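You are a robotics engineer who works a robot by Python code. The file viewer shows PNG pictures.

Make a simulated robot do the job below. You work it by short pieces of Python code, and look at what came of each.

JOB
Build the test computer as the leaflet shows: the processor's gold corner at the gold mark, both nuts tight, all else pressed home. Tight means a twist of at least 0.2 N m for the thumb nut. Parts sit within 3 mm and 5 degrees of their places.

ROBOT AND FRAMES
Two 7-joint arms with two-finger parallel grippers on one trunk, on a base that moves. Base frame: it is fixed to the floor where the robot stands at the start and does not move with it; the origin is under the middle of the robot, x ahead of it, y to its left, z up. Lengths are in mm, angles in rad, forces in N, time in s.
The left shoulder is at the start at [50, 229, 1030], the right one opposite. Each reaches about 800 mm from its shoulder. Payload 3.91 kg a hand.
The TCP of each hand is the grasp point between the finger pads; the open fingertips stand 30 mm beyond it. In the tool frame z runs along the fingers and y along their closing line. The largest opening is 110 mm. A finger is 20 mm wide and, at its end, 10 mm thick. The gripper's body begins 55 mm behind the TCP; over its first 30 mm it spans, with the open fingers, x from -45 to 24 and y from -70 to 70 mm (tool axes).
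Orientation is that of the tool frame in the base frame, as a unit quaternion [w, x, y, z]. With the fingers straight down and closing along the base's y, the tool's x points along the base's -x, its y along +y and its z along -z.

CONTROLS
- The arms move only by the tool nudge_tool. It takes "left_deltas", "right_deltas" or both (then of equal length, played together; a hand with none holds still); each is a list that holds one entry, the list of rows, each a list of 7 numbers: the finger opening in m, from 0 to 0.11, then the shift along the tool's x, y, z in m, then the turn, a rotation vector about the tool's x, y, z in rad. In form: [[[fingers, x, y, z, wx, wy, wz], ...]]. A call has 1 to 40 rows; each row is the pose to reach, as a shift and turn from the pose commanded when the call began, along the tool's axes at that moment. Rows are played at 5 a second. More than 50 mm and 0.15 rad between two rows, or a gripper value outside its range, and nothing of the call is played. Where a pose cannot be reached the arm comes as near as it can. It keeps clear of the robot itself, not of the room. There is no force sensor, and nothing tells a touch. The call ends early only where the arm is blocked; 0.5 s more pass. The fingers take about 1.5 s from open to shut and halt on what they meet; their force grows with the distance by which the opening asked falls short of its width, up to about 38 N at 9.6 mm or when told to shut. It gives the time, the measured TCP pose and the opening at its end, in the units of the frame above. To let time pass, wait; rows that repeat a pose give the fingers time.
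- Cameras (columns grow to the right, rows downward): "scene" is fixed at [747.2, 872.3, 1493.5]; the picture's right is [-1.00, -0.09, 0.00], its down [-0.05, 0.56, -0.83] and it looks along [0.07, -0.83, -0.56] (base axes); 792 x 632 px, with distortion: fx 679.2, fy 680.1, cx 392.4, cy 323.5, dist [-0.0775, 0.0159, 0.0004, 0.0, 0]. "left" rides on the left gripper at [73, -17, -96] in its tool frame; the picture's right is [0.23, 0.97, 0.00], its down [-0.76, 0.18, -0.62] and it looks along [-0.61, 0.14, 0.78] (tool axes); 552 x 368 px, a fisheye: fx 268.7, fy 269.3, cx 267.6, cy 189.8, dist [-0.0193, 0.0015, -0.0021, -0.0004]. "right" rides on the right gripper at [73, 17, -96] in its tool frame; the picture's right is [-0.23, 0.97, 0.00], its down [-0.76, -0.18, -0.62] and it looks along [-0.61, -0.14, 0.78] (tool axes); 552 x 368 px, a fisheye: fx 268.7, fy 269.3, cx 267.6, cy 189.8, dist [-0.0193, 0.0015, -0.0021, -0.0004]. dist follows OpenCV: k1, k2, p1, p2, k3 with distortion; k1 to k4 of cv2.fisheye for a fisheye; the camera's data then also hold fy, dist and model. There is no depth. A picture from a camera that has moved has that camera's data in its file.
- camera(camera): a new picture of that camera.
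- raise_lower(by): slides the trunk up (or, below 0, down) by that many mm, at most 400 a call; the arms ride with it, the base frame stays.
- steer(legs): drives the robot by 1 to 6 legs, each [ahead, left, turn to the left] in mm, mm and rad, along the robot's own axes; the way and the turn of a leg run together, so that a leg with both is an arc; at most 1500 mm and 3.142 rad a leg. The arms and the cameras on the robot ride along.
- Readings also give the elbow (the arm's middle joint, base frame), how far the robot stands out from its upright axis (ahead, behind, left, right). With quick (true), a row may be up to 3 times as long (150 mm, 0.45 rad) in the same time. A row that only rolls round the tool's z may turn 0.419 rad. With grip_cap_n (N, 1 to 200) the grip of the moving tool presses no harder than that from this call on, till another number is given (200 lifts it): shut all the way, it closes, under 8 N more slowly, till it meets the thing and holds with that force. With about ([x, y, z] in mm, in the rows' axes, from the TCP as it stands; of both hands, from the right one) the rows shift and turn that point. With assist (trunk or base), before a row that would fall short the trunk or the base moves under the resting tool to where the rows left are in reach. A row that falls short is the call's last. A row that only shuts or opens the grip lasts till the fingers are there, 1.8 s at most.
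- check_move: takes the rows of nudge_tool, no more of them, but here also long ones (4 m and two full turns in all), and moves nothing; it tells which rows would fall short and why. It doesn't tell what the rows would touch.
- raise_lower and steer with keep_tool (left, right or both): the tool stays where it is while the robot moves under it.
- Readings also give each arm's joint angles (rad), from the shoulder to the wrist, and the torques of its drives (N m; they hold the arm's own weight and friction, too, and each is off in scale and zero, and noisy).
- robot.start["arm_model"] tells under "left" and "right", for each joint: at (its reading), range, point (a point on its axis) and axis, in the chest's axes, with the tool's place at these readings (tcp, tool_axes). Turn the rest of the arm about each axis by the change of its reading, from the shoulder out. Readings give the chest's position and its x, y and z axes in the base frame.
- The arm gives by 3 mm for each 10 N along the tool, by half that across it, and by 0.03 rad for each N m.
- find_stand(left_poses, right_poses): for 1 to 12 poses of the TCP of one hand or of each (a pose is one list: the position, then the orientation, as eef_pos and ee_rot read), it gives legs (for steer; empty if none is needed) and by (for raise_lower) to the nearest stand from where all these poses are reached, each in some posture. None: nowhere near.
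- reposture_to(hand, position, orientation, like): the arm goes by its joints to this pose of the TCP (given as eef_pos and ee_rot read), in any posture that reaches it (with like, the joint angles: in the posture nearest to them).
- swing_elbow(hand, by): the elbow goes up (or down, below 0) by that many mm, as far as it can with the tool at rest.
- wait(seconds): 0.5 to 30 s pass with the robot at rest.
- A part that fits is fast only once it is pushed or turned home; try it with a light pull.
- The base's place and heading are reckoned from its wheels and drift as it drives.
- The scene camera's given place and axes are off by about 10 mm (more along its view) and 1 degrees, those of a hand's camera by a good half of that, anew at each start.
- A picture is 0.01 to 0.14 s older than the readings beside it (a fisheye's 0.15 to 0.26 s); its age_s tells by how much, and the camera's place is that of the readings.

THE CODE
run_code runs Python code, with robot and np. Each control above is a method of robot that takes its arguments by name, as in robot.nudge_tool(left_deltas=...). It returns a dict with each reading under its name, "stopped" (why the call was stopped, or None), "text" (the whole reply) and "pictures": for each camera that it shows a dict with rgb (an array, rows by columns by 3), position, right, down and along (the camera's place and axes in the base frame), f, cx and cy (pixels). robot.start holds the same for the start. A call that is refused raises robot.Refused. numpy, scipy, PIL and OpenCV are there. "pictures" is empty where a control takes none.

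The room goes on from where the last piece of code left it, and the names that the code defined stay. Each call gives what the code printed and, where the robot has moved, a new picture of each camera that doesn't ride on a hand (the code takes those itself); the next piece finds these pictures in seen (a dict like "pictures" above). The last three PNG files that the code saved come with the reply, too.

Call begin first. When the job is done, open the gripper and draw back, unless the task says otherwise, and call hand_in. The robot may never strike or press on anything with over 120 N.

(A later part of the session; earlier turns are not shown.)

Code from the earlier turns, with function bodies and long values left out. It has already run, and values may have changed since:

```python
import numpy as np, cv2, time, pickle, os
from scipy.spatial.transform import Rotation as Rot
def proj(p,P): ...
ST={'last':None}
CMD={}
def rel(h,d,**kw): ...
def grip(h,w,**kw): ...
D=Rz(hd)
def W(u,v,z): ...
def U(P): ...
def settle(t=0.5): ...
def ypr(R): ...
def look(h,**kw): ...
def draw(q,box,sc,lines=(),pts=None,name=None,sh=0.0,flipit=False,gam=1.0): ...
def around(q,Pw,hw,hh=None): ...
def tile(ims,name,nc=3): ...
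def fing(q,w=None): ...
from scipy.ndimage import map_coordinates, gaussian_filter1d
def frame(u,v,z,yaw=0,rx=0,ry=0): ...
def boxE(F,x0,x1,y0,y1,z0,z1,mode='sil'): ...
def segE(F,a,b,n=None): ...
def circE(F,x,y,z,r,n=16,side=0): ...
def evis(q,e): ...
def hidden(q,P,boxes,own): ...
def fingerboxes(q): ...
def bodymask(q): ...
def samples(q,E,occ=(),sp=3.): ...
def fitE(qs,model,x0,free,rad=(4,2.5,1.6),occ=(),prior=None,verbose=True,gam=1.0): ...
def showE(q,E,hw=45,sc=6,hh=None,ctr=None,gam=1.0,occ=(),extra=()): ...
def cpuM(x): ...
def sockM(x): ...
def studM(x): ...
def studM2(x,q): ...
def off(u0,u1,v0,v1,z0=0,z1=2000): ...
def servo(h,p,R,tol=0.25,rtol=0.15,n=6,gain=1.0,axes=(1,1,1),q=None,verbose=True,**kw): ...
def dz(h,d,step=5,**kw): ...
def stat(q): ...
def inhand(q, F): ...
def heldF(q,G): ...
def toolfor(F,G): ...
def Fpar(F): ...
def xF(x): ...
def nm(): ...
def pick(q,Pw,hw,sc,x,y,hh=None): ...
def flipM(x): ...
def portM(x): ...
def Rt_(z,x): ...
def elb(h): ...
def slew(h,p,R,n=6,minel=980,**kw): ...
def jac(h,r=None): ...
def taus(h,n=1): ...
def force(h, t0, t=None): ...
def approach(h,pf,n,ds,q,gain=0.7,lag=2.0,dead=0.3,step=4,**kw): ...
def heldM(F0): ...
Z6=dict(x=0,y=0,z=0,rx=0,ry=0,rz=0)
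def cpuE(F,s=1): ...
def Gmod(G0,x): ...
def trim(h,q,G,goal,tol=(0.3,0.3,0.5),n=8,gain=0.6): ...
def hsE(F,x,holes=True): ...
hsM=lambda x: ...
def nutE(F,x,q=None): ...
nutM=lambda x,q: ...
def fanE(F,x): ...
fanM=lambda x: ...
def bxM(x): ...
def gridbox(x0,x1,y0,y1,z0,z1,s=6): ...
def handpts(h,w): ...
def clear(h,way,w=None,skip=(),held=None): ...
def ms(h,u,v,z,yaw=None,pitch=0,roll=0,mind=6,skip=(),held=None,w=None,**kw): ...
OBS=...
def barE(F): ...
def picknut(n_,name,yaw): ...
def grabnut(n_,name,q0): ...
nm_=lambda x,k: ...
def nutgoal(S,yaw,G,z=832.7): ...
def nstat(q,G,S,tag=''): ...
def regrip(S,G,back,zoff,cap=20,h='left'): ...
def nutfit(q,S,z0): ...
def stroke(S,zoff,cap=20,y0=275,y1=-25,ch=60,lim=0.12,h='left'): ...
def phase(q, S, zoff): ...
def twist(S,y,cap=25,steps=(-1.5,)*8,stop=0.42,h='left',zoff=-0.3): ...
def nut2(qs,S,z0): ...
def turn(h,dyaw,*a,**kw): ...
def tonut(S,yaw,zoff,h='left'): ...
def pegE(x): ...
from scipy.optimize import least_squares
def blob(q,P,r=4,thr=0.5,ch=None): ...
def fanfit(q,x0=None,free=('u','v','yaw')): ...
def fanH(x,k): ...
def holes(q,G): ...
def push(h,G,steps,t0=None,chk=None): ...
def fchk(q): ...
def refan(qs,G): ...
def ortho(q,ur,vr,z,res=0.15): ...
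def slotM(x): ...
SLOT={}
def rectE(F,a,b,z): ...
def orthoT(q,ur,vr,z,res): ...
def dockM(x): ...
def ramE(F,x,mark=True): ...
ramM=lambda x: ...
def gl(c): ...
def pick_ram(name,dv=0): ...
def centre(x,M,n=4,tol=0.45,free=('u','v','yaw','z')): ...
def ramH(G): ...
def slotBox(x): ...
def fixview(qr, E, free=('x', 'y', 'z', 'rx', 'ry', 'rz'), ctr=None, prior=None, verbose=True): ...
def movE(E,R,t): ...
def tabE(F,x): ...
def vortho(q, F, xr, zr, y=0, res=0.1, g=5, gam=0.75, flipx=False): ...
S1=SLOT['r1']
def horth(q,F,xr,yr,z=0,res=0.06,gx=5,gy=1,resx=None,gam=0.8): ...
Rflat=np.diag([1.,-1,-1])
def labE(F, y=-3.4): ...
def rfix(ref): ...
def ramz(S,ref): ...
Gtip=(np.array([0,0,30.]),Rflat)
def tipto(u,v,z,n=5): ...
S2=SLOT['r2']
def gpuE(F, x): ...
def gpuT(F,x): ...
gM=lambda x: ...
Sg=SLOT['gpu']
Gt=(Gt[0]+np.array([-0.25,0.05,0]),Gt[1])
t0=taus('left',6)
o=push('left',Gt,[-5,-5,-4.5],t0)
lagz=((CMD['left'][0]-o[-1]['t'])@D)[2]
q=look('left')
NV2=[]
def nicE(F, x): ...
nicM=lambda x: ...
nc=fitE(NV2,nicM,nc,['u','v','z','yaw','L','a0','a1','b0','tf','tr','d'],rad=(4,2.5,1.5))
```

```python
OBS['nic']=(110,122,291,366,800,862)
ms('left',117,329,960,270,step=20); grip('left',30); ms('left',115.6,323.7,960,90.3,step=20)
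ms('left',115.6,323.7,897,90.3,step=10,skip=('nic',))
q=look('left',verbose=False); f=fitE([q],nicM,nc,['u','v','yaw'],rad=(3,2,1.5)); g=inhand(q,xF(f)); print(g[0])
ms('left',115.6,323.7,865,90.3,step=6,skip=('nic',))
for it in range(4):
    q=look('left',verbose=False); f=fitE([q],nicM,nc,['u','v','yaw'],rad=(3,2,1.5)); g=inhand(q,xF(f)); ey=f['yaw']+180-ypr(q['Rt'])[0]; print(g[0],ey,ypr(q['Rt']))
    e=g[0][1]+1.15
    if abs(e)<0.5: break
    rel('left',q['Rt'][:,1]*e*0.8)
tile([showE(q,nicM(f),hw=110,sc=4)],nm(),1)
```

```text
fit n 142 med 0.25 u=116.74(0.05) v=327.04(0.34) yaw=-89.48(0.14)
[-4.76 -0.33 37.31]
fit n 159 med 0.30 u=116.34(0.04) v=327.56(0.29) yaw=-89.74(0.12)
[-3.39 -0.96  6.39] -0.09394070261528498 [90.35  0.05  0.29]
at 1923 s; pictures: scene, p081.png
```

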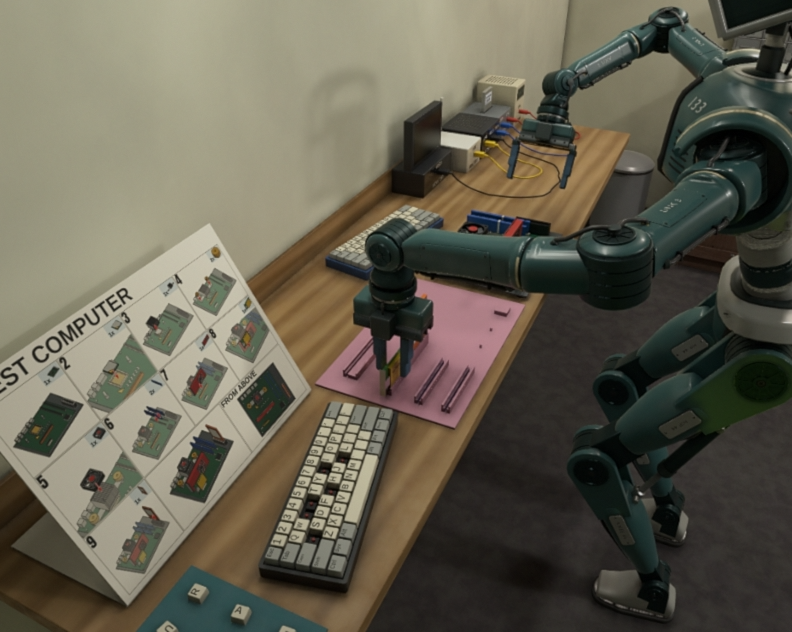

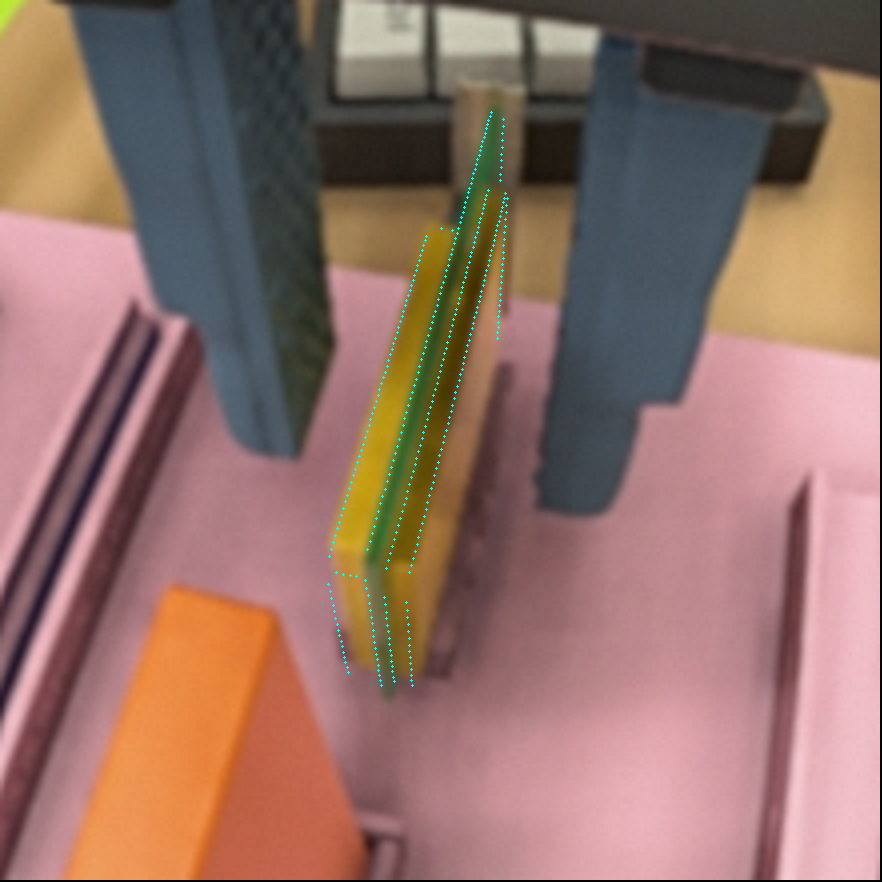

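```python
t0=taus('left',6)
grip('left',0,grip_cap_n=12); settle(1.0); print(ST['last']['left_gripper_width'],force('left',t0))
grip('left',0,grip_cap_n=200); q=look('left',verbose=False); print(q['w'],ypr(q['Rt']))
Gn=(np.array([g[0][0],-1.15,g[0][2]]),Rot.from_rotvec([0,np.radians(ypr(q['Rt'])[1]),0]).as_matrix()@Rflat)
off(105,130,285,372)
o=push('left',Gn,[3,4,8],t0)
dz('left',105,step=10); q=look('left'); print(q['w']); qn0=q
OBS.pop('nic'); OBS['hold4']=(106,126,295,352,800,820)
HN=gridbox(-42,36,-8,8,2,62)
ms('left',150,200,990,90.3,step=20,held=HN)
ms('right',118,-364,925,-272,35,step=12)
ms('left',120,-100,990,90.3,step=20,held=HN)
ms('left',120,-140,990,0,step=20,held=HN)
ms('left',115,-245,950,0,step=15,held=HN)
assert 7<ST['last']['left_gripper_width']<10
q=look('left'); qr=look('right'); F=heldF(q,Gn); print(Fpar(F)); qn1,qrn1=q,qr
vortho(qr,F,(-50,50),(-65,12),y=0.8,flipx=True,res=0.07).save(nm())
tile([horth(k,heldF(k,Gn),(0,45),(-10,12),z=z_,res=0.04,resx=0.05) for k,z_ in ((qn0,0),(qn0,-5.6),(qn1,0),(qn1,-46))],nm(),2)
```

```text
8.4 [-0.22 -0.31  0.13]
8.4 [90.28  0.02  0.23]
 dz +3.0 part 116.93 326.10 861.86 ypr -89.71 -0.06 -0.22 cmd-act [-0.22  0.99 -0.25] F [ 0.87 -0.35 -0.37] w 8.4 n 0  
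 dz +4.0 part 117.32 326.95 864.44 ypr -89.61 0.04 -0.22 cmd-act [-0.62  0.16  1.18] F [ 1.08 -0.29  0.12] w 8.4 n 0  
 dz +8.0 part 117.77 326.46 873.25 ypr -89.74 -0.02 -0.25 cmd-act [-1.06  0.64  0.36] F [0.31 0.59 0.07] w 8.4 n 0  
loc left 805 n 0 e 9.00 uvz [115.86 324.18 984.9 ] ypr [90.33  0.01  0.27] vs read [0. 0. 0.]
8.4
loc left 806 n 32 e 0.16 uvz [ 114.77 -243.81  950.63] ypr [-0.09  0.01 -0.16] vs read [ 0.21 -0.32  0.55]
loc right 807 n 2 e 9.00 uvz [ 117.6  -363.22  925.52] ypr [88.16 35.2  -0.04] vs read [0. 0. 0.]
{'u': np.float64(118.15982188724647), 'v': np.float64(-244.9873974866513), 'z': np.float64(944.2468075717721), 'yaw': np.float64(179.90710723561878), 'ry': np.float64(-0.01102934755565681), 'rx': np.float64(0.1637491823220706)}
at 1951 s; pictures: scene, p082.png, p083.png
```

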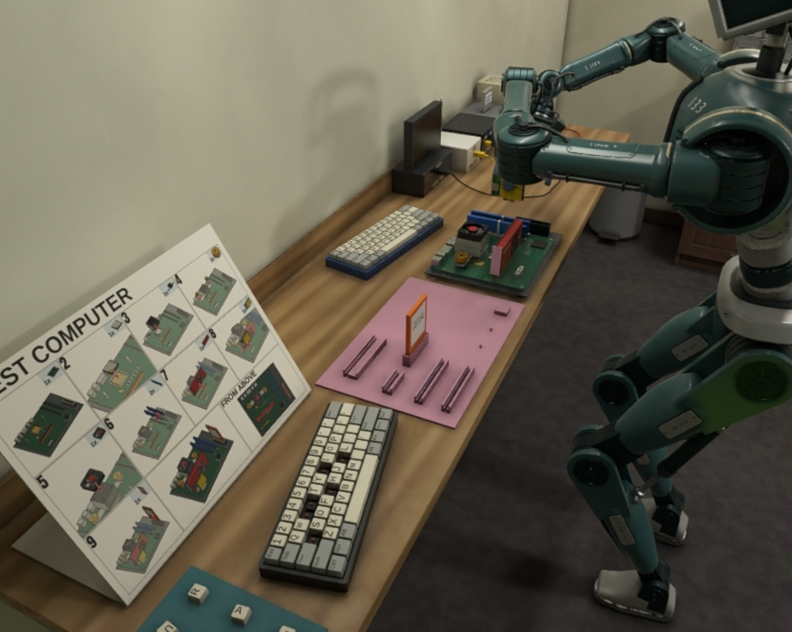

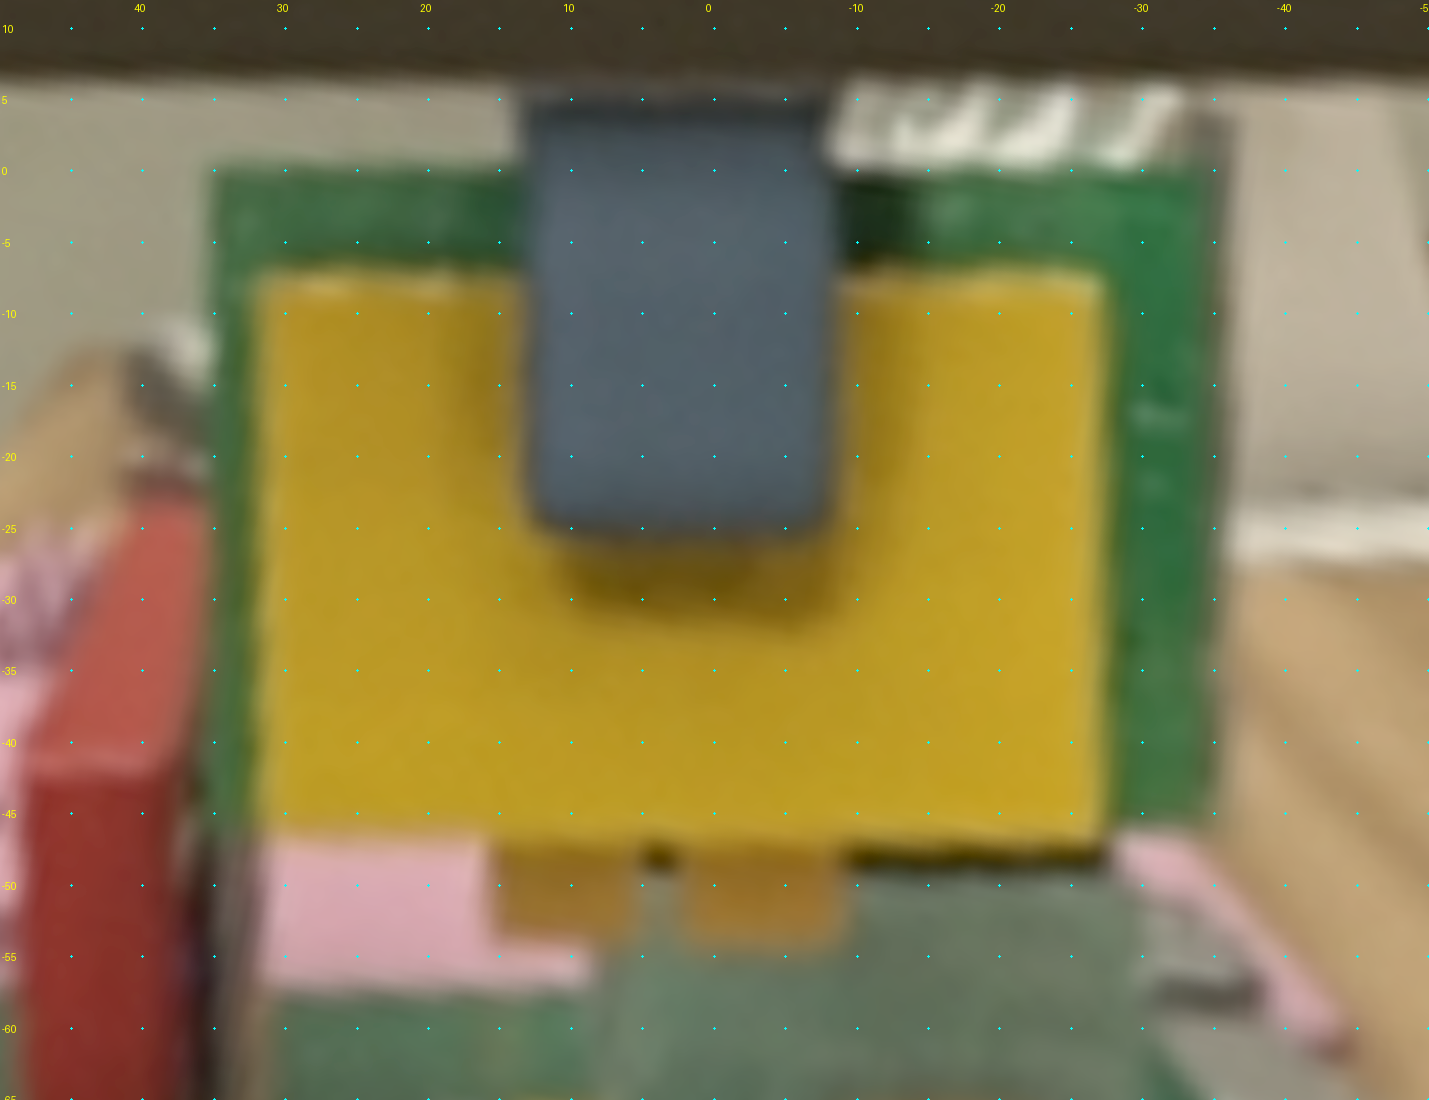

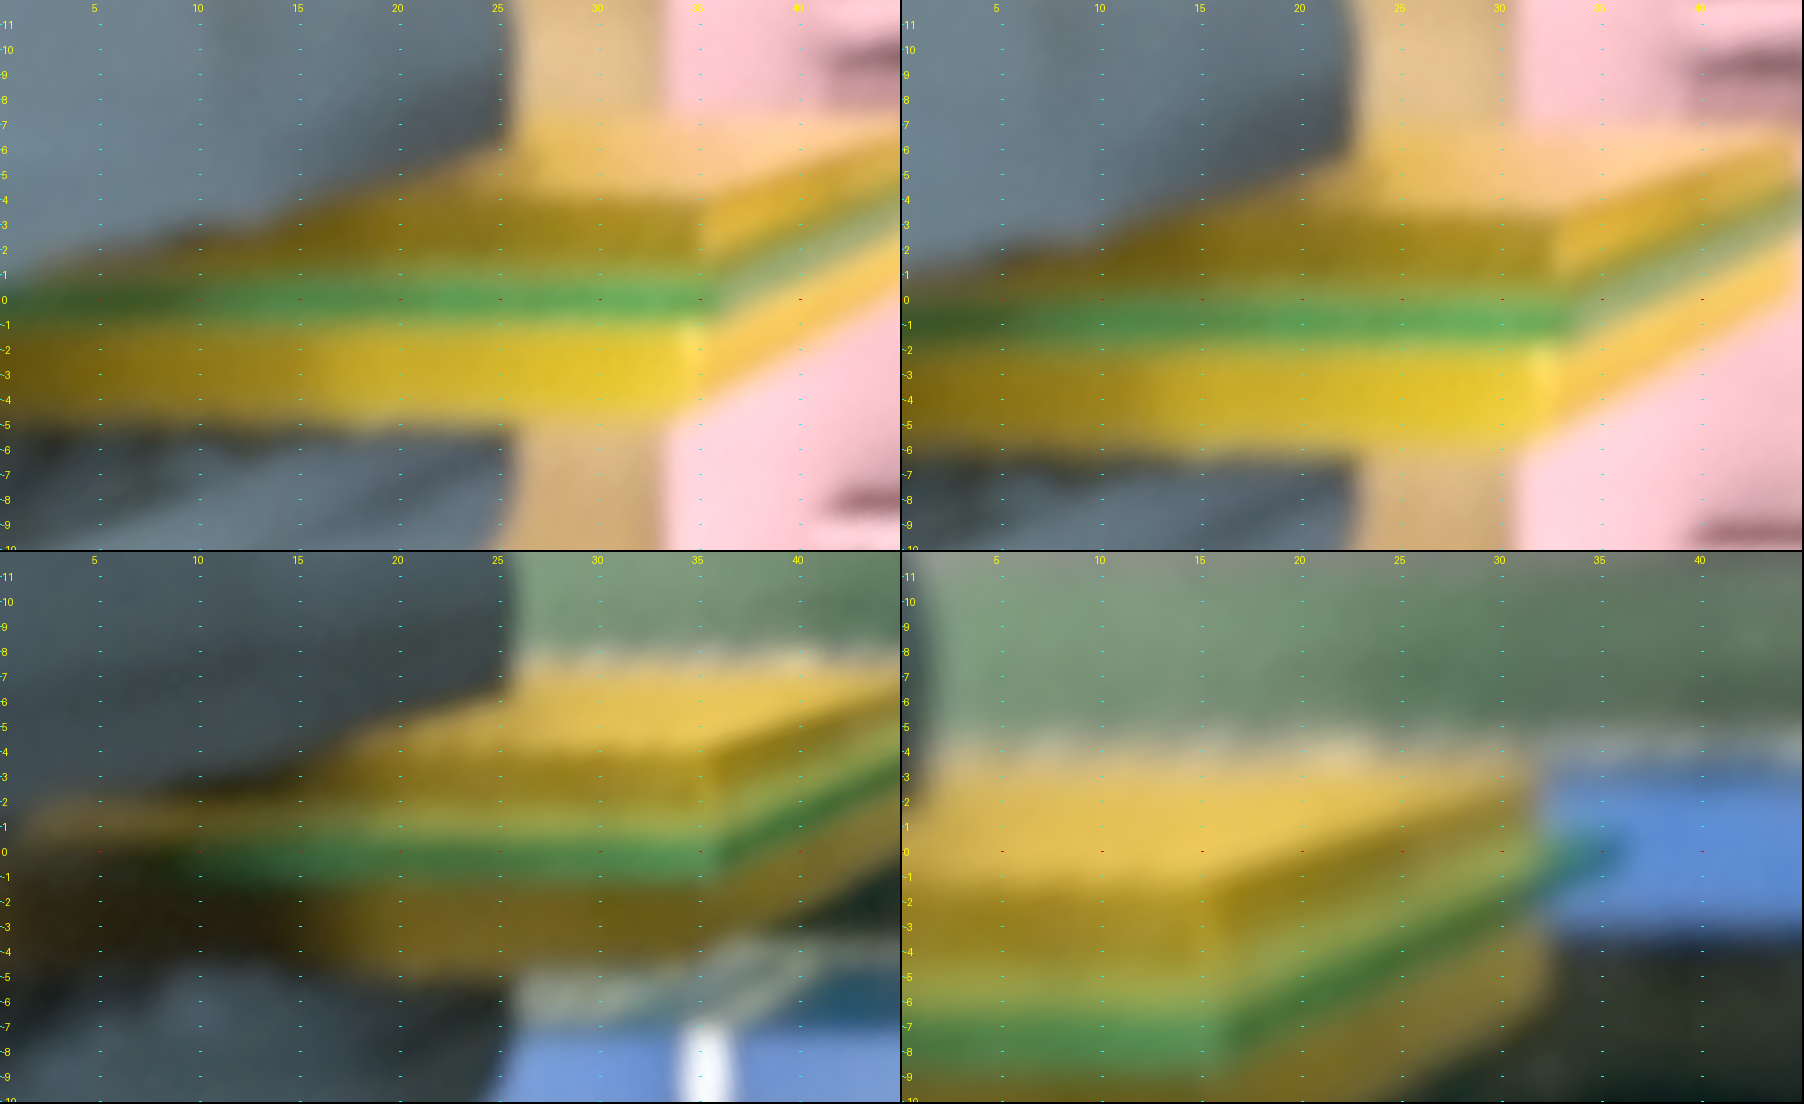

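```python
Gt=(Gn[0]+Gn[1]@np.array([3.8,-0.03,-54.4]),Gn[1]); print(Gt[0])
Sn=SLOT['nic']; Ft=frame(Sn['u'],Sn['v'],823.3,-89.75); pT,RT=toolfor(Ft,Gt); print(U(pT),ypr(RT))
ms('left',110,-140,980,0,step=15,held=HN)
ms('left',30.5,-72.5,980,90.25,step=15,held=HN)
ms('left',30.5,-72.5,904,90.25,step=8,held=HN,mind=3)
q=servo('left',pT+[0,0,14],RT,tol=0.5,rtol=0.3,gain=0.8,n=3); print(Fpar(heldF(q,Gt)))
q=trim('left',q,Gt,(Sn['u'],Sn['v'],834),tol=(0.35,0.4,1.5),n=4); print(Fpar(heldF(q,Gt)))
im=draw(q,around(q,Ft[0]+[0,0,30],130),4,flipit=True); im.save(nm())
```

```text
[ 0.43 -1.12 60.78]
[ 30.53 -72.46 884.08] [90.25  0.02 -0.  ]
  servo 0 n 12 e 0.10 err [ 0.63 -2.26 -5.41] rot [-0.13 -0.1  -0.19]
  servo 1 n 12 e 0.16 err [ 0.82 -0.15 -2.29] rot [-0.1  -0.11 -0.22]
  servo 2 n 12 e 0.18 err [ 0.72 -0.06 -0.18] rot [-0.21 -0.15  0.27]
  servo 3 n 12 e 0.10 err [-0.77  0.2  -1.03] rot [ 0.26 -0.01  0.32]
{'u': np.float64(32.411909312173286), 'v': np.float64(-73.34742777593861), 'z': np.float64(838.3327219708141), 'yaw': np.float64(-90.06951993496277), 'ry': np.float64(-0.26022754953219573), 'rx': np.float64(-0.013338016604624948)}
  trim 0 [-0.76  0.48 -4.33] w 8.4 n 12
  trim 1 [-0.15 -0.5  -0.93] w 8.4 n 12
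  trim 2 [ 0.69 -0.08 -0.82] w 8.4 n 12
  trim 3 [0.3  0.87 0.16] w 8.4 n 12
  trim 4 [-0.64  0.28 -0.48] w 8.4 n 12
{'u': np.float64(32.30125418839654), 'v': np.float64(-73.14834008087792), 'z': np.float64(834.4848195074189), 'yaw': np.float64(-90.02165097089588), 'ry': np.float64(-0.29585908082056017), 'rx': np.float64(-0.0050776496809116)}
at 1966 s; pictures: scene, p084.png
```

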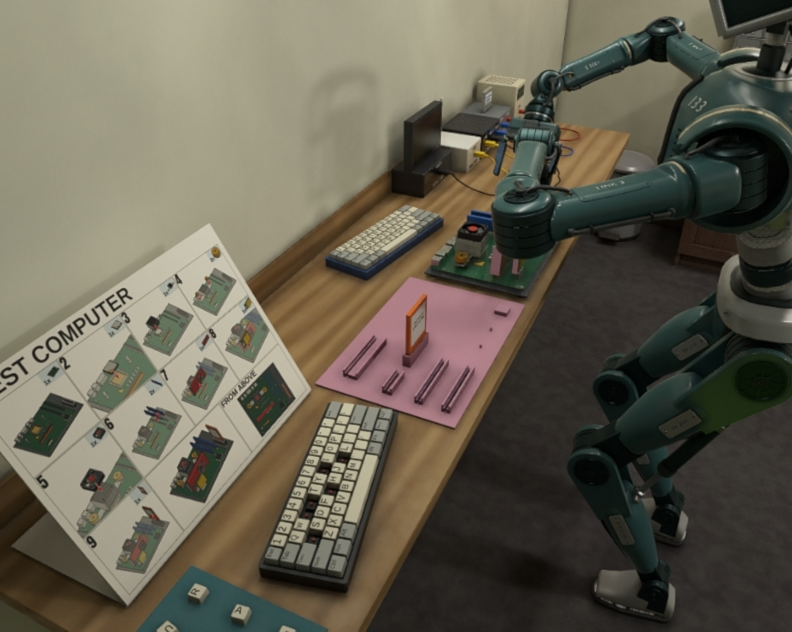

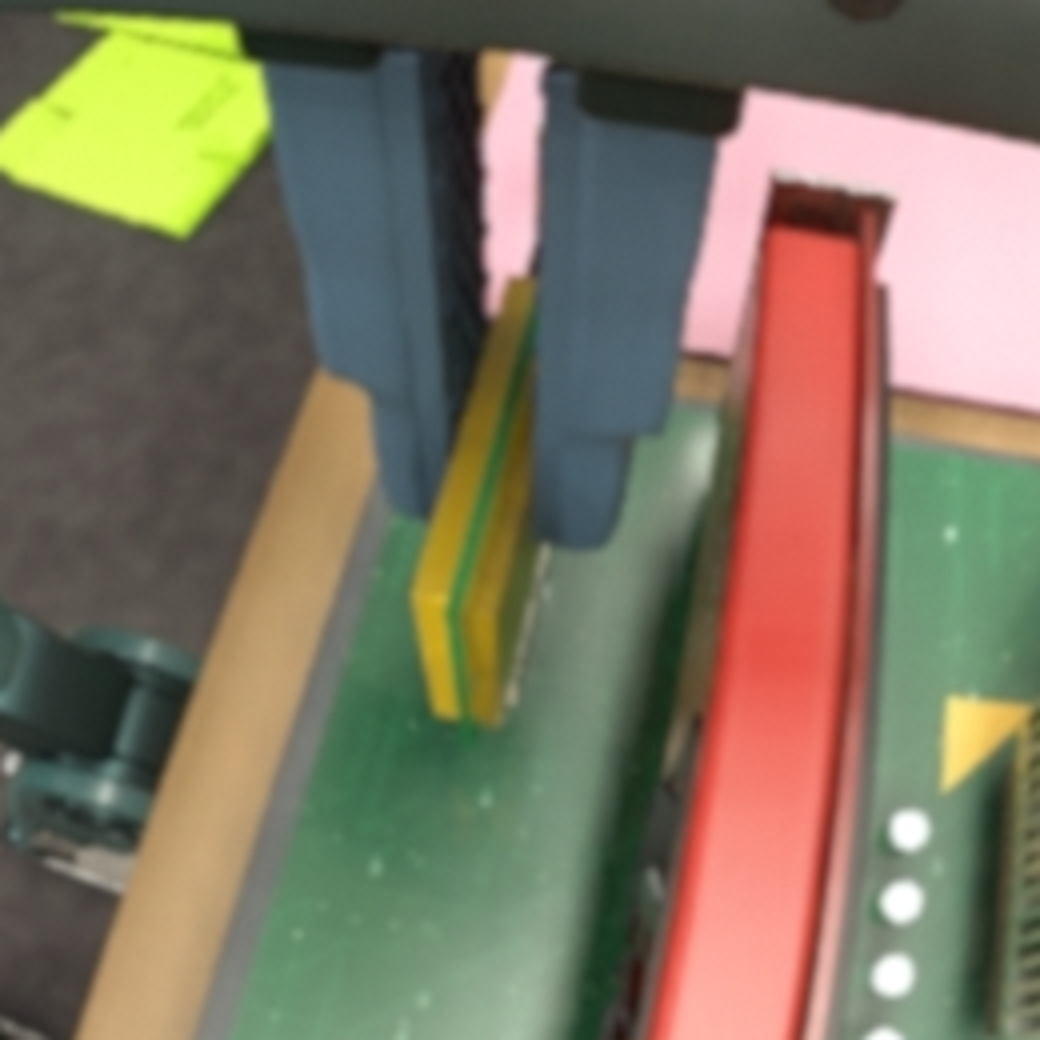

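```python
pT=Ft[0]-q['Rt']@Gt[0]
t0=taus('left',6)
res=approach('left',pT,np.array([0,0,1.]),[9.5,8.5,7.5,6.5,5.5,4.5,3.5,2.5,1.5,0.5,0],q,lag=2.2,dead=0.4,gain=0.6)
q=look('left'); print(Fpar(heldF(q,Gt)),(CMD['left'][0]-q['t'])@D)
```

```text
d 9.5 at 8.95 lag -0.55 lat [0.16 0.46 0.  ] F [-0.2 -0.4  0.6] w 8.4 n 12 e 0.19 ypr [89.89 -0.2  -0.03]
  d 8.5 at 8.00 lag -0.50 lat [-0.33 -0.75  0.  ] F [-0.7 -0.1  0.8] w 8.4 n 12 e 0.18 ypr [89.94 -0.27 -0.02]
  d 7.5 at 6.61 lag -0.89 lat [-0.04  0.72  0.  ] F [ 0.4  1.4 -0.2] w 8.4 n 12 e 0.18 ypr [89.99 -0.31  0.04]
  d 6.5 at 6.54 lag 0.04 lat [0.12 0.56 0.  ] F [ 3.4 -1.5  0.1] w 8.4 n 12 e 0.22 ypr [90.05 -0.15  0.2 ]
  d 5.5 at 6.09 lag 0.59 lat [0.29 0.41 0.  ] F [ 3.4 -1.3 -0.8] w 8.4 n 12 e 0.13 ypr [90.06 -0.16  0.3 ]
  d 4.5 at 5.23 lag 0.73 lat [0.03 0.07 0.  ] F [ 1.6 -1.9 -3. ] w 8.4 n 12 e 0.18 ypr [90.06 -0.2   0.06]
  d 3.5 at 5.23 lag 1.73 lat [ 0.05 -0.02  0.  ] F [ 1.1 -2.  -2.7] w 8.4 n 12 e 0.16 ypr [90.06 -0.12  0.07]
  d 2.5 at 4.90 lag 2.40 lat [-0.04 -0.16  0.  ] F [ 1.4 -2.6 -4.4] w 8.4 n 12 e 0.16 ypr [90.08 -0.12  0.  ]
  contact
loc left 824 n 12 e 0.18 uvz [ 30.5  -72.31 888.97] ypr [90.07 -0.12 -0.  ] vs read [ 0.45 -0.14 -0.5 ]
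{'u': np.float64(31.620124790538682), 'v': np.float64(-72.86468602555017), 'z': np.float64(828.1879358657076), 'yaw': np.float64(-89.92661576088487), 'ry': np.float64(-0.13771973563974632), 'rx': np.float64(0.0010221346919315317)} [ 1.32 -2.48 -3.57]
at 1976 s; pictures: scene
```

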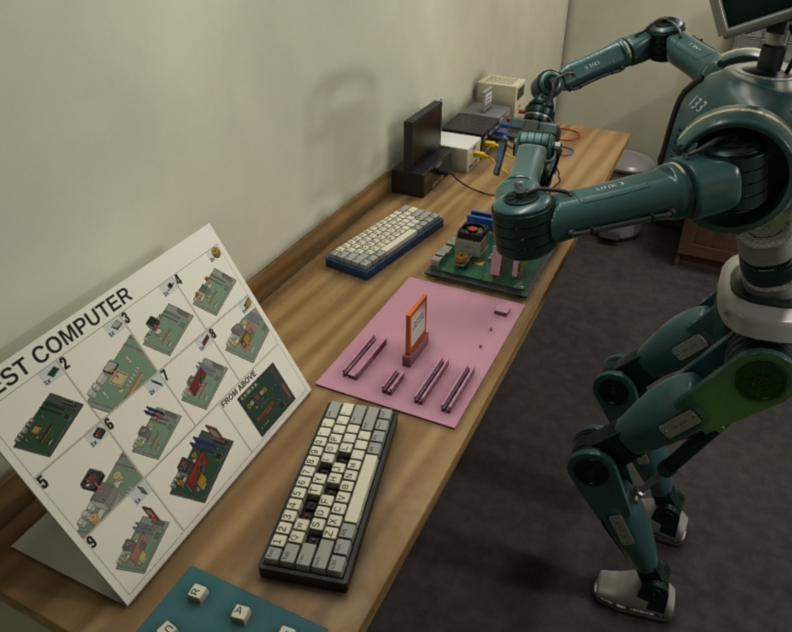

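```python
rel('left',D@np.array([0,0.7,0]))
o=push('left',Gt,[-1,-1.5,-1.5,-1.5,-1.5],t0)
if Fpar(heldF(o[-1],Gt))['z']<826.5: o=push('left',Gt,[-1.5,-2,-2,-2],t0)
```

```text
dz -1.0 part 31.72 -72.74 827.17 ypr -89.99 -0.28 -0.12 cmd-act [ 1.09 -2.06 -3.55] F [ 2.84  0.2  -7.53] w 8.4 n 12  
 dz -1.5 part 31.70 -72.75 826.61 ypr -89.97 -0.29 -0.13 cmd-act [ 1.1  -2.06 -4.49] F [ 3.2  -0.22 -8.03] w 8.4 n 12  
 dz -1.5 part 31.70 -72.71 825.99 ypr -89.96 -0.38 -0.14 cmd-act [ 1.08 -2.19 -5.37] F [ 3.27  0.06 -9.95] w 8.4 n 12  
 dz -1.5 part 31.69 -72.70 823.02 ypr -89.95 -0.18 -0.14 cmd-act [ 1.09 -2.   -3.9 ] F [ 2.92 -1.31 -7.32] w 8.4 n 12  
 dz -1.5 part 31.69 -72.72 822.61 ypr -89.95 -0.07 -0.16 cmd-act [ 1.08 -1.86 -5.  ] F [  4.87  -2.23 -11.09] w 8.4 n 12  
 dz -1.5 part 31.70 -72.74 822.64 ypr -89.90 -0.11 -0.03 cmd-act [ 1.21 -1.88 -6.52] F [  2.57  -3.46 -11.58] w 8.4 n 12  
 dz -2.0 part 31.74 -72.74 822.64 ypr -89.92 -0.16 -0.10 cmd-act [ 1.1  -1.93 -8.53] F [  4.55  -2.47 -16.49] w 8.4 n 12  
 dz -2.0 part 31.57 -72.97 822.36 ypr -89.99 -0.15 0.15 cmd-act [  1.53  -1.69 -10.24] F [  3.79  -1.8  -22.15] w 8.4 n 12  
 dz -2.0 part 31.79 -72.98 822.16 ypr -89.98 -0.11 0.08 cmd-act [  1.23  -1.63 -12.04] F [  6.85  -5.14 -24.95] w 8.4 n 12
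at 1985 s; pictures: scene
```

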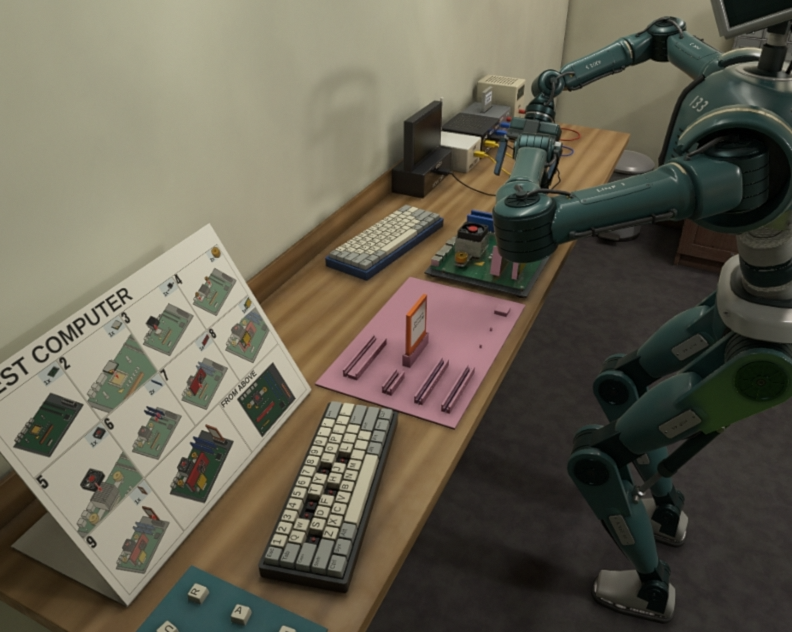

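```python
o=push('left',Gt,[6,4,2,1.2,1,0.8],t0)
```

```text
dz +6.0 part 31.74 -72.97 822.17 ypr -89.95 -0.09 -0.03 cmd-act [ 1.17 -1.63 -6.06] F [  2.42  -2.74 -12.38] w 8.4 n 12  
 dz +4.0 part 31.68 -73.00 822.27 ypr -89.94 -0.09 -0.08 cmd-act [ 1.17 -1.6  -2.15] F [ 1.79 -1.48 -2.02] w 8.4 n 12  
 dz +2.0 part 31.67 -72.96 822.06 ypr -89.98 -0.24 -0.22 cmd-act [ 1.03 -1.8   0.06] F [ 1.43 -0.11  4.62] w 8.4 n 12  
 dz +1.2 part 31.70 -72.94 822.17 ypr -90.01 -0.37 -0.25 cmd-act [ 0.96 -1.95  1.15] F [1.96 2.37 7.33] w 8.4 n 12  
 dz +1.0 part 31.66 -72.82 823.28 ypr -89.96 -0.42 -0.23 cmd-act [ 1.04 -2.13  1.04] F [0.76 1.76 8.09] w 8.4 n 12  
 dz +0.8 part 31.67 -72.81 823.31 ypr -89.95 -0.39 -0.27 cmd-act [ 0.98 -2.1   1.8 ] F [1.85 1.89 8.65] w 8.4 n 12
at 1991 s; pictures: scene
```

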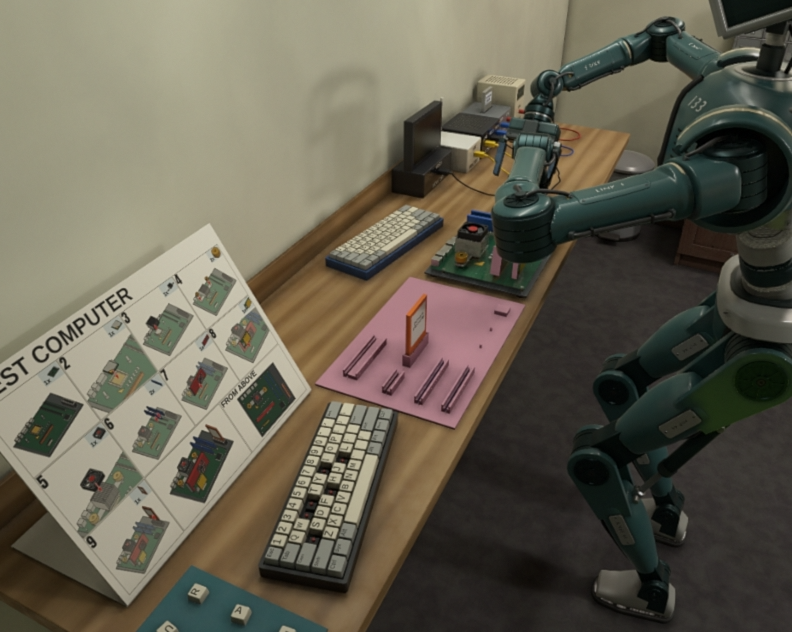

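```python
def slipfit(k,ref,G,pts,free=('x','z')):
    # photometric comparison of the held part between two pictures of the same hand camera
    def samp(kk,GG):
        F=heldF(kk,GG); uv=proj(kk,F[0]+pts@F[1].T); a=kk['rgb'].astype(np.float32)
        v=np.stack([map_coordinates(a[...,c],[uv[:,1],uv[:,0]],order=3) for c in range(3)],1); return v/(v.sum(1,keepdims=True)+30)
    a0=samp(ref,G)
    def f(p):
        a=samp(k,Gmod(G,dict(Z6,**dict(zip(free,p))))); A=np.c_[a,np.ones(len(a))]
        return (a0-A@np.linalg.lstsq(A,a0,rcond=None)[0]).ravel()
    r=least_squares(f,np.full(len(free),0.01),diff_step=None,x_scale=1.0,jac='3-point',method='trf',max_nfev=20) 
    return r.x
k=o[-1]
tile([horth(kk,heldF(kk,Gn),(22,48),(-8,10),z=0,res=0.04,resx=0.03) for kk in (qn0,k)],nm(),2)
o=push('left',Gt,[-2,-2,-1.5,-1.5,-1,-1,-1,-1,-1,-1],t0)
```

```text
dz -2.0 part 31.66 -72.79 823.28 ypr -89.95 -0.21 -0.14 cmd-act [ 1.13 -1.94 -0.17] F [ 2.41 -2.06  4.31] w 8.4 n 12  
 dz -2.0 part 31.66 -72.79 823.17 ypr -89.94 -0.22 0.07 cmd-act [ 1.35 -1.94 -2.05] F [ 0.65  0.03 -1.9 ] w 8.4 n 12  
 dz -1.5 part 31.65 -72.79 823.22 ypr -89.96 -0.18 0.16 cmd-act [ 1.45 -1.9  -3.6 ] F [ 1.04 -0.39 -6.65] w 8.4 n 12  
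 dz -1.5 part 31.63 -72.99 822.37 ypr -89.93 -0.18 -0.11 cmd-act [ 1.19 -1.71 -4.26] F [ 3.49 -2.63 -7.91] w 8.4 n 12  
 dz -1.0 part 31.71 -72.97 822.21 ypr -89.99 -0.27 -0.09 cmd-act [ 1.13 -1.82 -5.09] F [ 2.36  0.11 -9.2 ] w 8.4 n 12  
 dz -1.0 part 31.67 -72.97 822.19 ypr -89.93 -0.11 0.03 cmd-act [ 1.3  -1.65 -6.07] F [  2.91  -4.22 -11.85] w 8.4 n 12  
 dz -1.0 part 31.70 -72.98 822.20 ypr -89.96 -0.13 -0.12 cmd-act [ 1.12 -1.66 -7.08] F [  4.78  -3.64 -13.51] w 8.4 n 12  
 dz -1.0 part 31.74 -72.98 822.17 ypr -89.99 -0.22 -0.03 cmd-act [ 1.16 -1.76 -8.05] F [  4.11  -1.55 -16.03] w 8.4 n 11  
 dz -1.0 part 31.73 -72.99 822.06 ypr -89.98 -0.27 0.11 cmd-act [ 1.33 -1.8  -8.94] F [  5.26  -1.56 -21.09] w 8.4 n 11  
 dz -1.0 part 31.73 -72.98 822.04 ypr -89.98 -0.28 0.11 cmd-act [ 1.32 -1.81 -9.92] F [  4.7   -1.99 -20.25] w 8.4 n 11
at 2000 s; pictures: scene, p085.png
```

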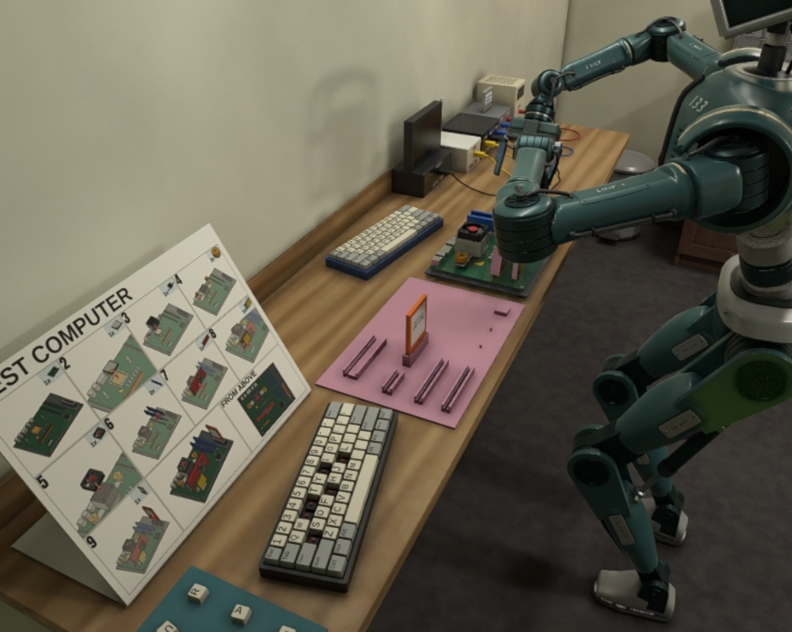

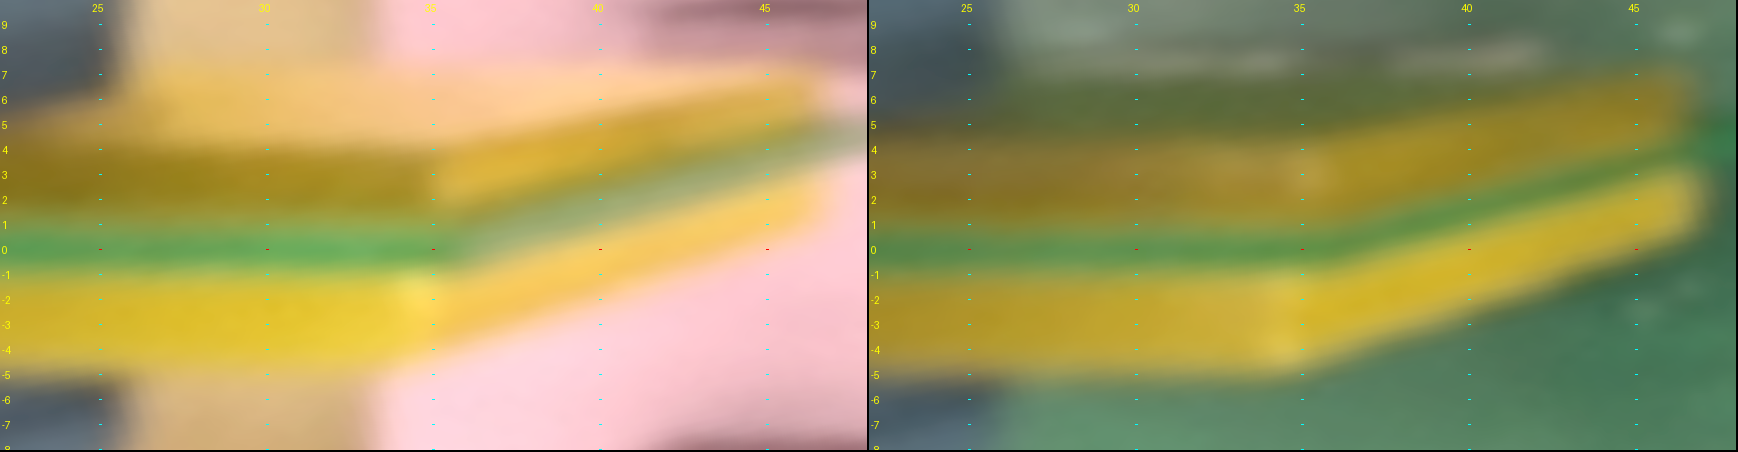

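```python
lagz=((CMD['left'][0]-o[-1]['t'])@D)[2]; dz('left',-lagz-2.0)
grip('left',15); dz('left',45,step=8); q=look('left')
OBS['nicA']=(25,36,-106,-31,800,882); off(22,40,-108,-30)
grip('left',0)
def press(u,v,ztop,yaw,name,steps=(-3,-2,-4,-4,-3,-3,-3,-3,-3)):
    p=U(CMD['left'][0]); 
    if p[2]<935: dz('left',935-p[2],step=12)
    ms('left',u,v,max(935,ztop+45),yaw,step=20)
    ms('left',u,v,ztop+36,yaw,step=8,skip=(name,)); q=tipto(u,v,ztop+4,n=3)
    t0=taus('left',6); o=push('left',Gtip,list(steps),t0)
    dz('left',-sum(steps)-7,step=4); o+=push('left',Gtip,[0.01],t0); dz('left',15,step=6)
    return o
o=press(S2['u'],S2['v'],855.3,262,'ramB')
o=press(S1['u'],S1['v'],855.3,262,'ramA',steps=(-3,-2,-4,-4))
```

```text
loc left 850 n 13 e 0.18 uvz [ 31.19 -72.3  926.8 ] ypr [90.03 -0.13 -0.25] vs read [ 0.29  0.44 -0.03]
  trim 0 [ 0.52  0.05 -1.24] w 0.0 n 39
 dz -3.0 part 129.10 -239.61 857.72 ypr 81.88 -0.06 0.11 cmd-act [-0.84 -0.57  0.58] F [-0.17  0.26 -0.14] w 0.0 n 38  
 dz -2.0 part 129.28 -239.60 856.36 ypr 81.90 -0.03 0.10 cmd-act [-1.02 -0.6  -0.06] F [-0.34 -0.48  0.38] w 0.0 n 37  
 dz -4.0 part 129.25 -239.94 855.33 ypr 81.91 -0.05 0.02 cmd-act [-0.95 -0.25 -3.03] F [ 0.8  -1.68 -5.89] w 0.0 n 37  
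 dz -4.0 part 129.29 -239.95 855.36 ypr 81.90 -0.00 -0.03 cmd-act [-0.97 -0.27 -7.06] F [  1.59  -3.2  -14.21] w 0.0 n 37  
 dz -3.0 part 129.25 -239.95 855.37 ypr 81.89 0.09 -0.28 cmd-act [ -0.8   -0.33 -10.07] F [ -1.22  -1.83 -19.36] w 0.0 n 38  
 dz -3.0 part 129.24 -240.06 855.37 ypr 81.89 0.13 -0.35 cmd-act [ -0.76  -0.25 -13.07] F [ -0.73  -3.67 -25.25] w 0.0 n 39  
 dz -3.0 part 129.26 -240.05 855.39 ypr 81.87 0.16 -0.38 cmd-act [ -0.77  -0.28 -16.09] F [ -0.58  -3.94 -28.94] w 0.0 n 38  
 dz -3.0 part 129.28 -240.13 855.38 ypr 81.87 0.11 -0.42 cmd-act [ -0.76  -0.18 -19.08] F [  0.16  -5.04 -36.62] w 0.0 n 39  
 dz -3.0 part 129.23 -240.23 855.25 ypr 81.89 0.05 -0.61 cmd-act [ -0.61  -0.06 -21.95] F [ -1.29  -6.21 -40.71] w 0.0 n 36  
 dz +0.0 part 128.87 -239.99 856.01 ypr 81.87 -0.06 0.12 cmd-act [-0.62 -0.18 -1.7 ] F [ 0.16 -0.18 -0.6 ] w 0.0 n 37  
  trim 0 [-0.06  0.13 -2.08] w 0.0 n 47
  trim 1 [-0.06  0.08 -1.19] w 0.0 n 46
 dz -3.0 part 129.11 -214.06 856.13 ypr 81.88 -0.07 0.12 cmd-act [-0.97 -0.15  0.51] F [-0.16  0.22 -0.02] w 0.0 n 45  
 dz -2.0 part 129.07 -214.08 855.35 ypr 81.88 -0.06 0.09 cmd-act [-0.92 -0.14 -0.71] F [-0.76 -0.44 -1.36] w 0.0 n 45  
 dz -4.0 part 129.09 -214.09 855.30 ypr 81.87 -0.00 -0.03 cmd-act [-0.89 -0.17 -4.66] F [  1.21  -2.75 -11.03] w 0.0 n 45  
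 dz -4.0 part 129.12 -214.11 855.27 ypr 81.87 -0.01 -0.08 cmd-act [-0.88 -0.15 -8.63] F [  2.31  -3.41 -17.72] w 0.0 n 45  
 dz +0.0 part 129.14 -214.07 855.39 ypr 81.85 -0.03 0.18 cmd-act [-1.03 -0.16 -2.74] F [ 1.29  0.33 -4.11] w 0.0 n 45
at 2043 s; pictures: scene
```

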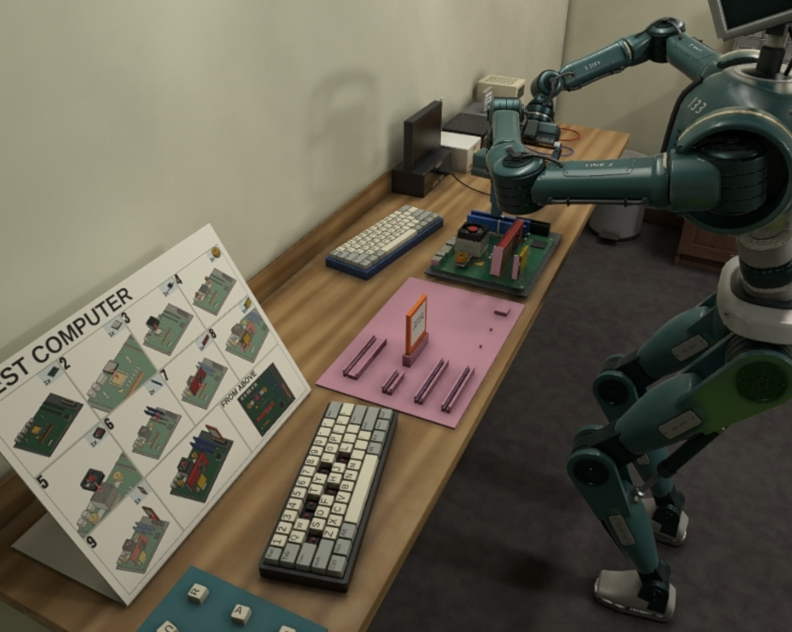

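```python
o=press(74.5,Sg['v'],886.3,90,'gpuA',steps=(-3,-2,-4,-4,-3,-3,-3,-3,-3))
o=press(Sn['u'],Sn['v'],877.0,45,'nicA',steps=(-3,-2,-4,-4,-3,-3,-3))
```

```text
trim 0 [ 0.6   0.31 -3.58] w 0.0 n 30
  trim 1 [-0.32  0.04 -0.31] w 0.0 n 29
 dz -3.0 part 75.32 -105.77 888.39 ypr -89.89 -0.03 -0.15 cmd-act [-0.42  1.35 -1.95] F [ 0.57  0.89 -2.44] w 0.0 n 27  
 dz -2.0 part 74.57 -105.72 888.28 ypr -89.88 -0.12 0.10 cmd-act [ 0.46  1.25 -3.84] F [ 0.48 -0.21 -8.02] w 0.0 n 25  
 dz -4.0 part 74.80 -105.76 888.27 ypr -89.85 -0.11 0.28 cmd-act [ 0.33  1.3  -7.83] F [  0.41  -1.13 -17.1 ] w 0.0 n 26  
 dz -4.0 part 75.54 -105.77 888.01 ypr -89.85 -0.00 0.35 cmd-act [ -0.37   1.37 -11.57] F [  0.17  -1.92 -22.32] w 0.0 n 27  
 dz -3.0 part 75.23 -105.84 887.98 ypr -89.84 0.07 0.58 cmd-act [  0.06   1.48 -14.54] F [  0.16  -5.18 -30.44] w 0.0 n 27  
 dz -3.0 part 76.04 -105.68 888.03 ypr -89.87 -0.04 0.63 cmd-act [ -0.73   1.26 -17.59] F [  1.03  -4.85 -36.5 ] w 0.0 n 27  
 dz -3.0 part 75.36 -105.72 888.09 ypr -89.88 -0.07 0.81 cmd-act [  0.04   1.28 -20.65] F [  0.94  -3.91 -42.36] w 0.0 n 27  
 dz -3.0 part 76.40 -105.81 888.21 ypr -89.86 0.03 0.76 cmd-act [ -1.03   1.43 -23.77] F [  1.65  -6.48 -49.21] w 0.0 n 30  
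 dz -3.0 part 76.35 -105.81 888.13 ypr -89.86 0.06 0.83 cmd-act [ -0.93   1.45 -26.69] F [  1.85  -8.12 -53.18] w 0.0 n 30  
 dz +0.0 part 74.72 -105.65 888.22 ypr -89.89 0.02 0.03 cmd-act [ 0.27  1.26 -5.77] F [  0.25  -0.45 -12.41] w 0.0 n 25  
  trim 0 [ 0.24 -0.42 -0.76] w 0.0 n 27
 dz -3.0 part 31.31 -72.53 878.46 ypr -135.22 0.24 0.39 cmd-act [ 0.57 -0.39  1.54] F [0.14 0.12 0.12] w 0.0 n 25  
 dz -2.0 part 31.95 -72.53 878.24 ypr -135.22 0.25 0.40 cmd-act [-0.05 -0.39 -0.24] F [ 0.71 -0.7  -4.61] w 0.0 n 23  
 dz -4.0 part 31.48 -72.41 878.29 ypr -135.25 0.20 0.60 cmd-act [ 0.48 -0.6  -4.29] F [  1.42  -0.23 -12.88] w 0.0 n 25  
 dz -4.0 part 31.37 -72.48 878.31 ypr -135.26 0.36 0.63 cmd-act [ 0.65 -0.49 -8.3 ] F [  2.12  -1.74 -21.93] w 0.0 n 25  
 dz -3.0 part 32.47 -72.48 878.15 ypr -135.30 0.27 0.70 cmd-act [ -0.46  -0.55 -11.15] F [  3.13  -0.93 -26.57] w 0.0 n 24  
 dz -3.0 part 32.24 -72.61 878.16 ypr -135.29 0.46 0.73 cmd-act [ -0.15  -0.36 -14.15] F [  3.85  -3.57 -35.77] w 0.0 n 25  
 dz -3.0 part 31.68 -72.87 878.05 ypr -135.24 0.71 0.63 cmd-act [  0.47   0.03 -17.05] F [  3.14  -6.17 -42.3 ] w 0.0 n 24  
 dz +0.0 part 30.91 -72.58 878.20 ypr -135.20 0.40 0.29 cmd-act [ 1.   -0.24 -2.19] F [ 0.09 -0.44 -6.51] w 0.0 n 24
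at 2088 s; pictures: scene
```

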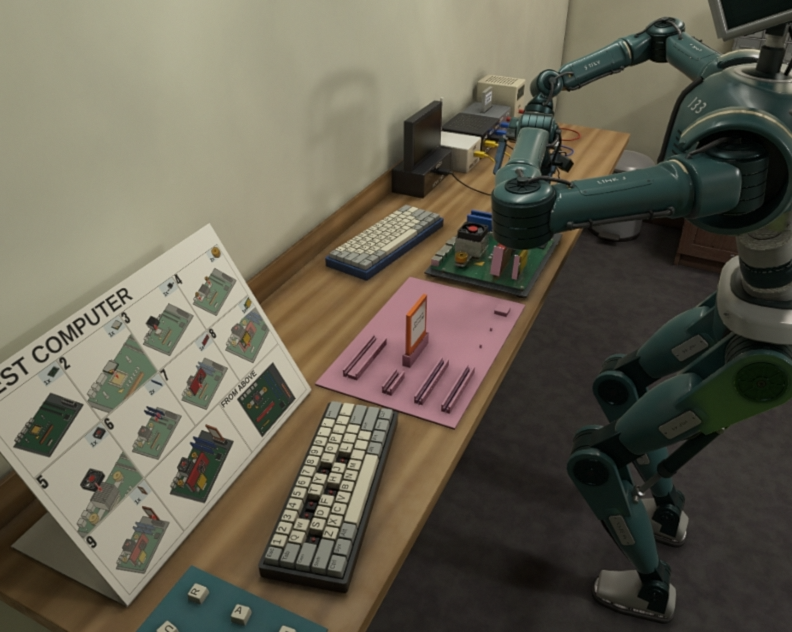

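```python
dz('left',50,step=12); grip('left',110)
KV=[]
for (u,v,z,yaw,pit) in [(40,-90,960,0,0),(-20,-80,925,0,15),(-45,-75,900,0,30),(60,-90,960,90,0),(90,-90,965,180,0),(50,-80,960,270,0)]:
    try:
        ms('left',u,v,z,yaw,pit,step=20); KV.append(look('left'))
    except Exception as e: print('skip',u,v,z,yaw,e)
nb=dict(nc,u=Sn['u'],v=Sn['v']+3.8,z=877,yaw=-89.75)
nb=fitE(KV,nicM,nb,['u','v','z','yaw'],rad=(3,2,1.5))
Fn=frame(Sn['u'],Sn['v'],Sn['z'],-89.75)
tile([vortho(k,Fn,(-45,45),(-15,58),y=-4.2,res=0.1) for k in KV[1:3]],nm(),2)
tile([showE(k,nicM(nb),hw=70,sc=4) for k in KV],nm(),3)
```

```text
loc left 890 n 16 e 0.17 uvz [ 39.38 -88.93 958.52] ypr [-0.16  0.1  -0.15] vs read [-0.38 -0.44  0.13]
loc left 891 n 11 e 0.24 uvz [-20.67 -78.7  924.92] ypr [-0.11 14.87  0.22] vs read [-0.35  0.69  0.05]
loc left 892 n 6 e 0.17 uvz [-34.01 -78.45 910.04] ypr [-0.14 24.19  0.16] vs read [ 0.08 -0.16 -0.25]
loc left 893 n 34 e 0.14 uvz [ 59.78 -88.63 960.14] ypr [90.38  0.14 -0.1 ] vs read [-0.78 -0.46  0.26]
loc left 894 n 21 e 0.13 uvz [ 88.61 -90.62 965.27] ypr [-179.89   -0.2    -0.13] vs read [ 0.23 -0.38  0.32]
loc left 895 n 44 e 0.15 uvz [ 49.47 -80.36 960.26] ypr [-90.09  -0.18   0.02] vs read [-0.4  -0.96 -0.1 ]
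fit n 651 med 0.48 u=31.40(0.05) v=-68.92(0.09) z=876.41(0.07) yaw=-89.46(0.14)
at 2112 s; pictures: scene, p086.png, p087.png
```

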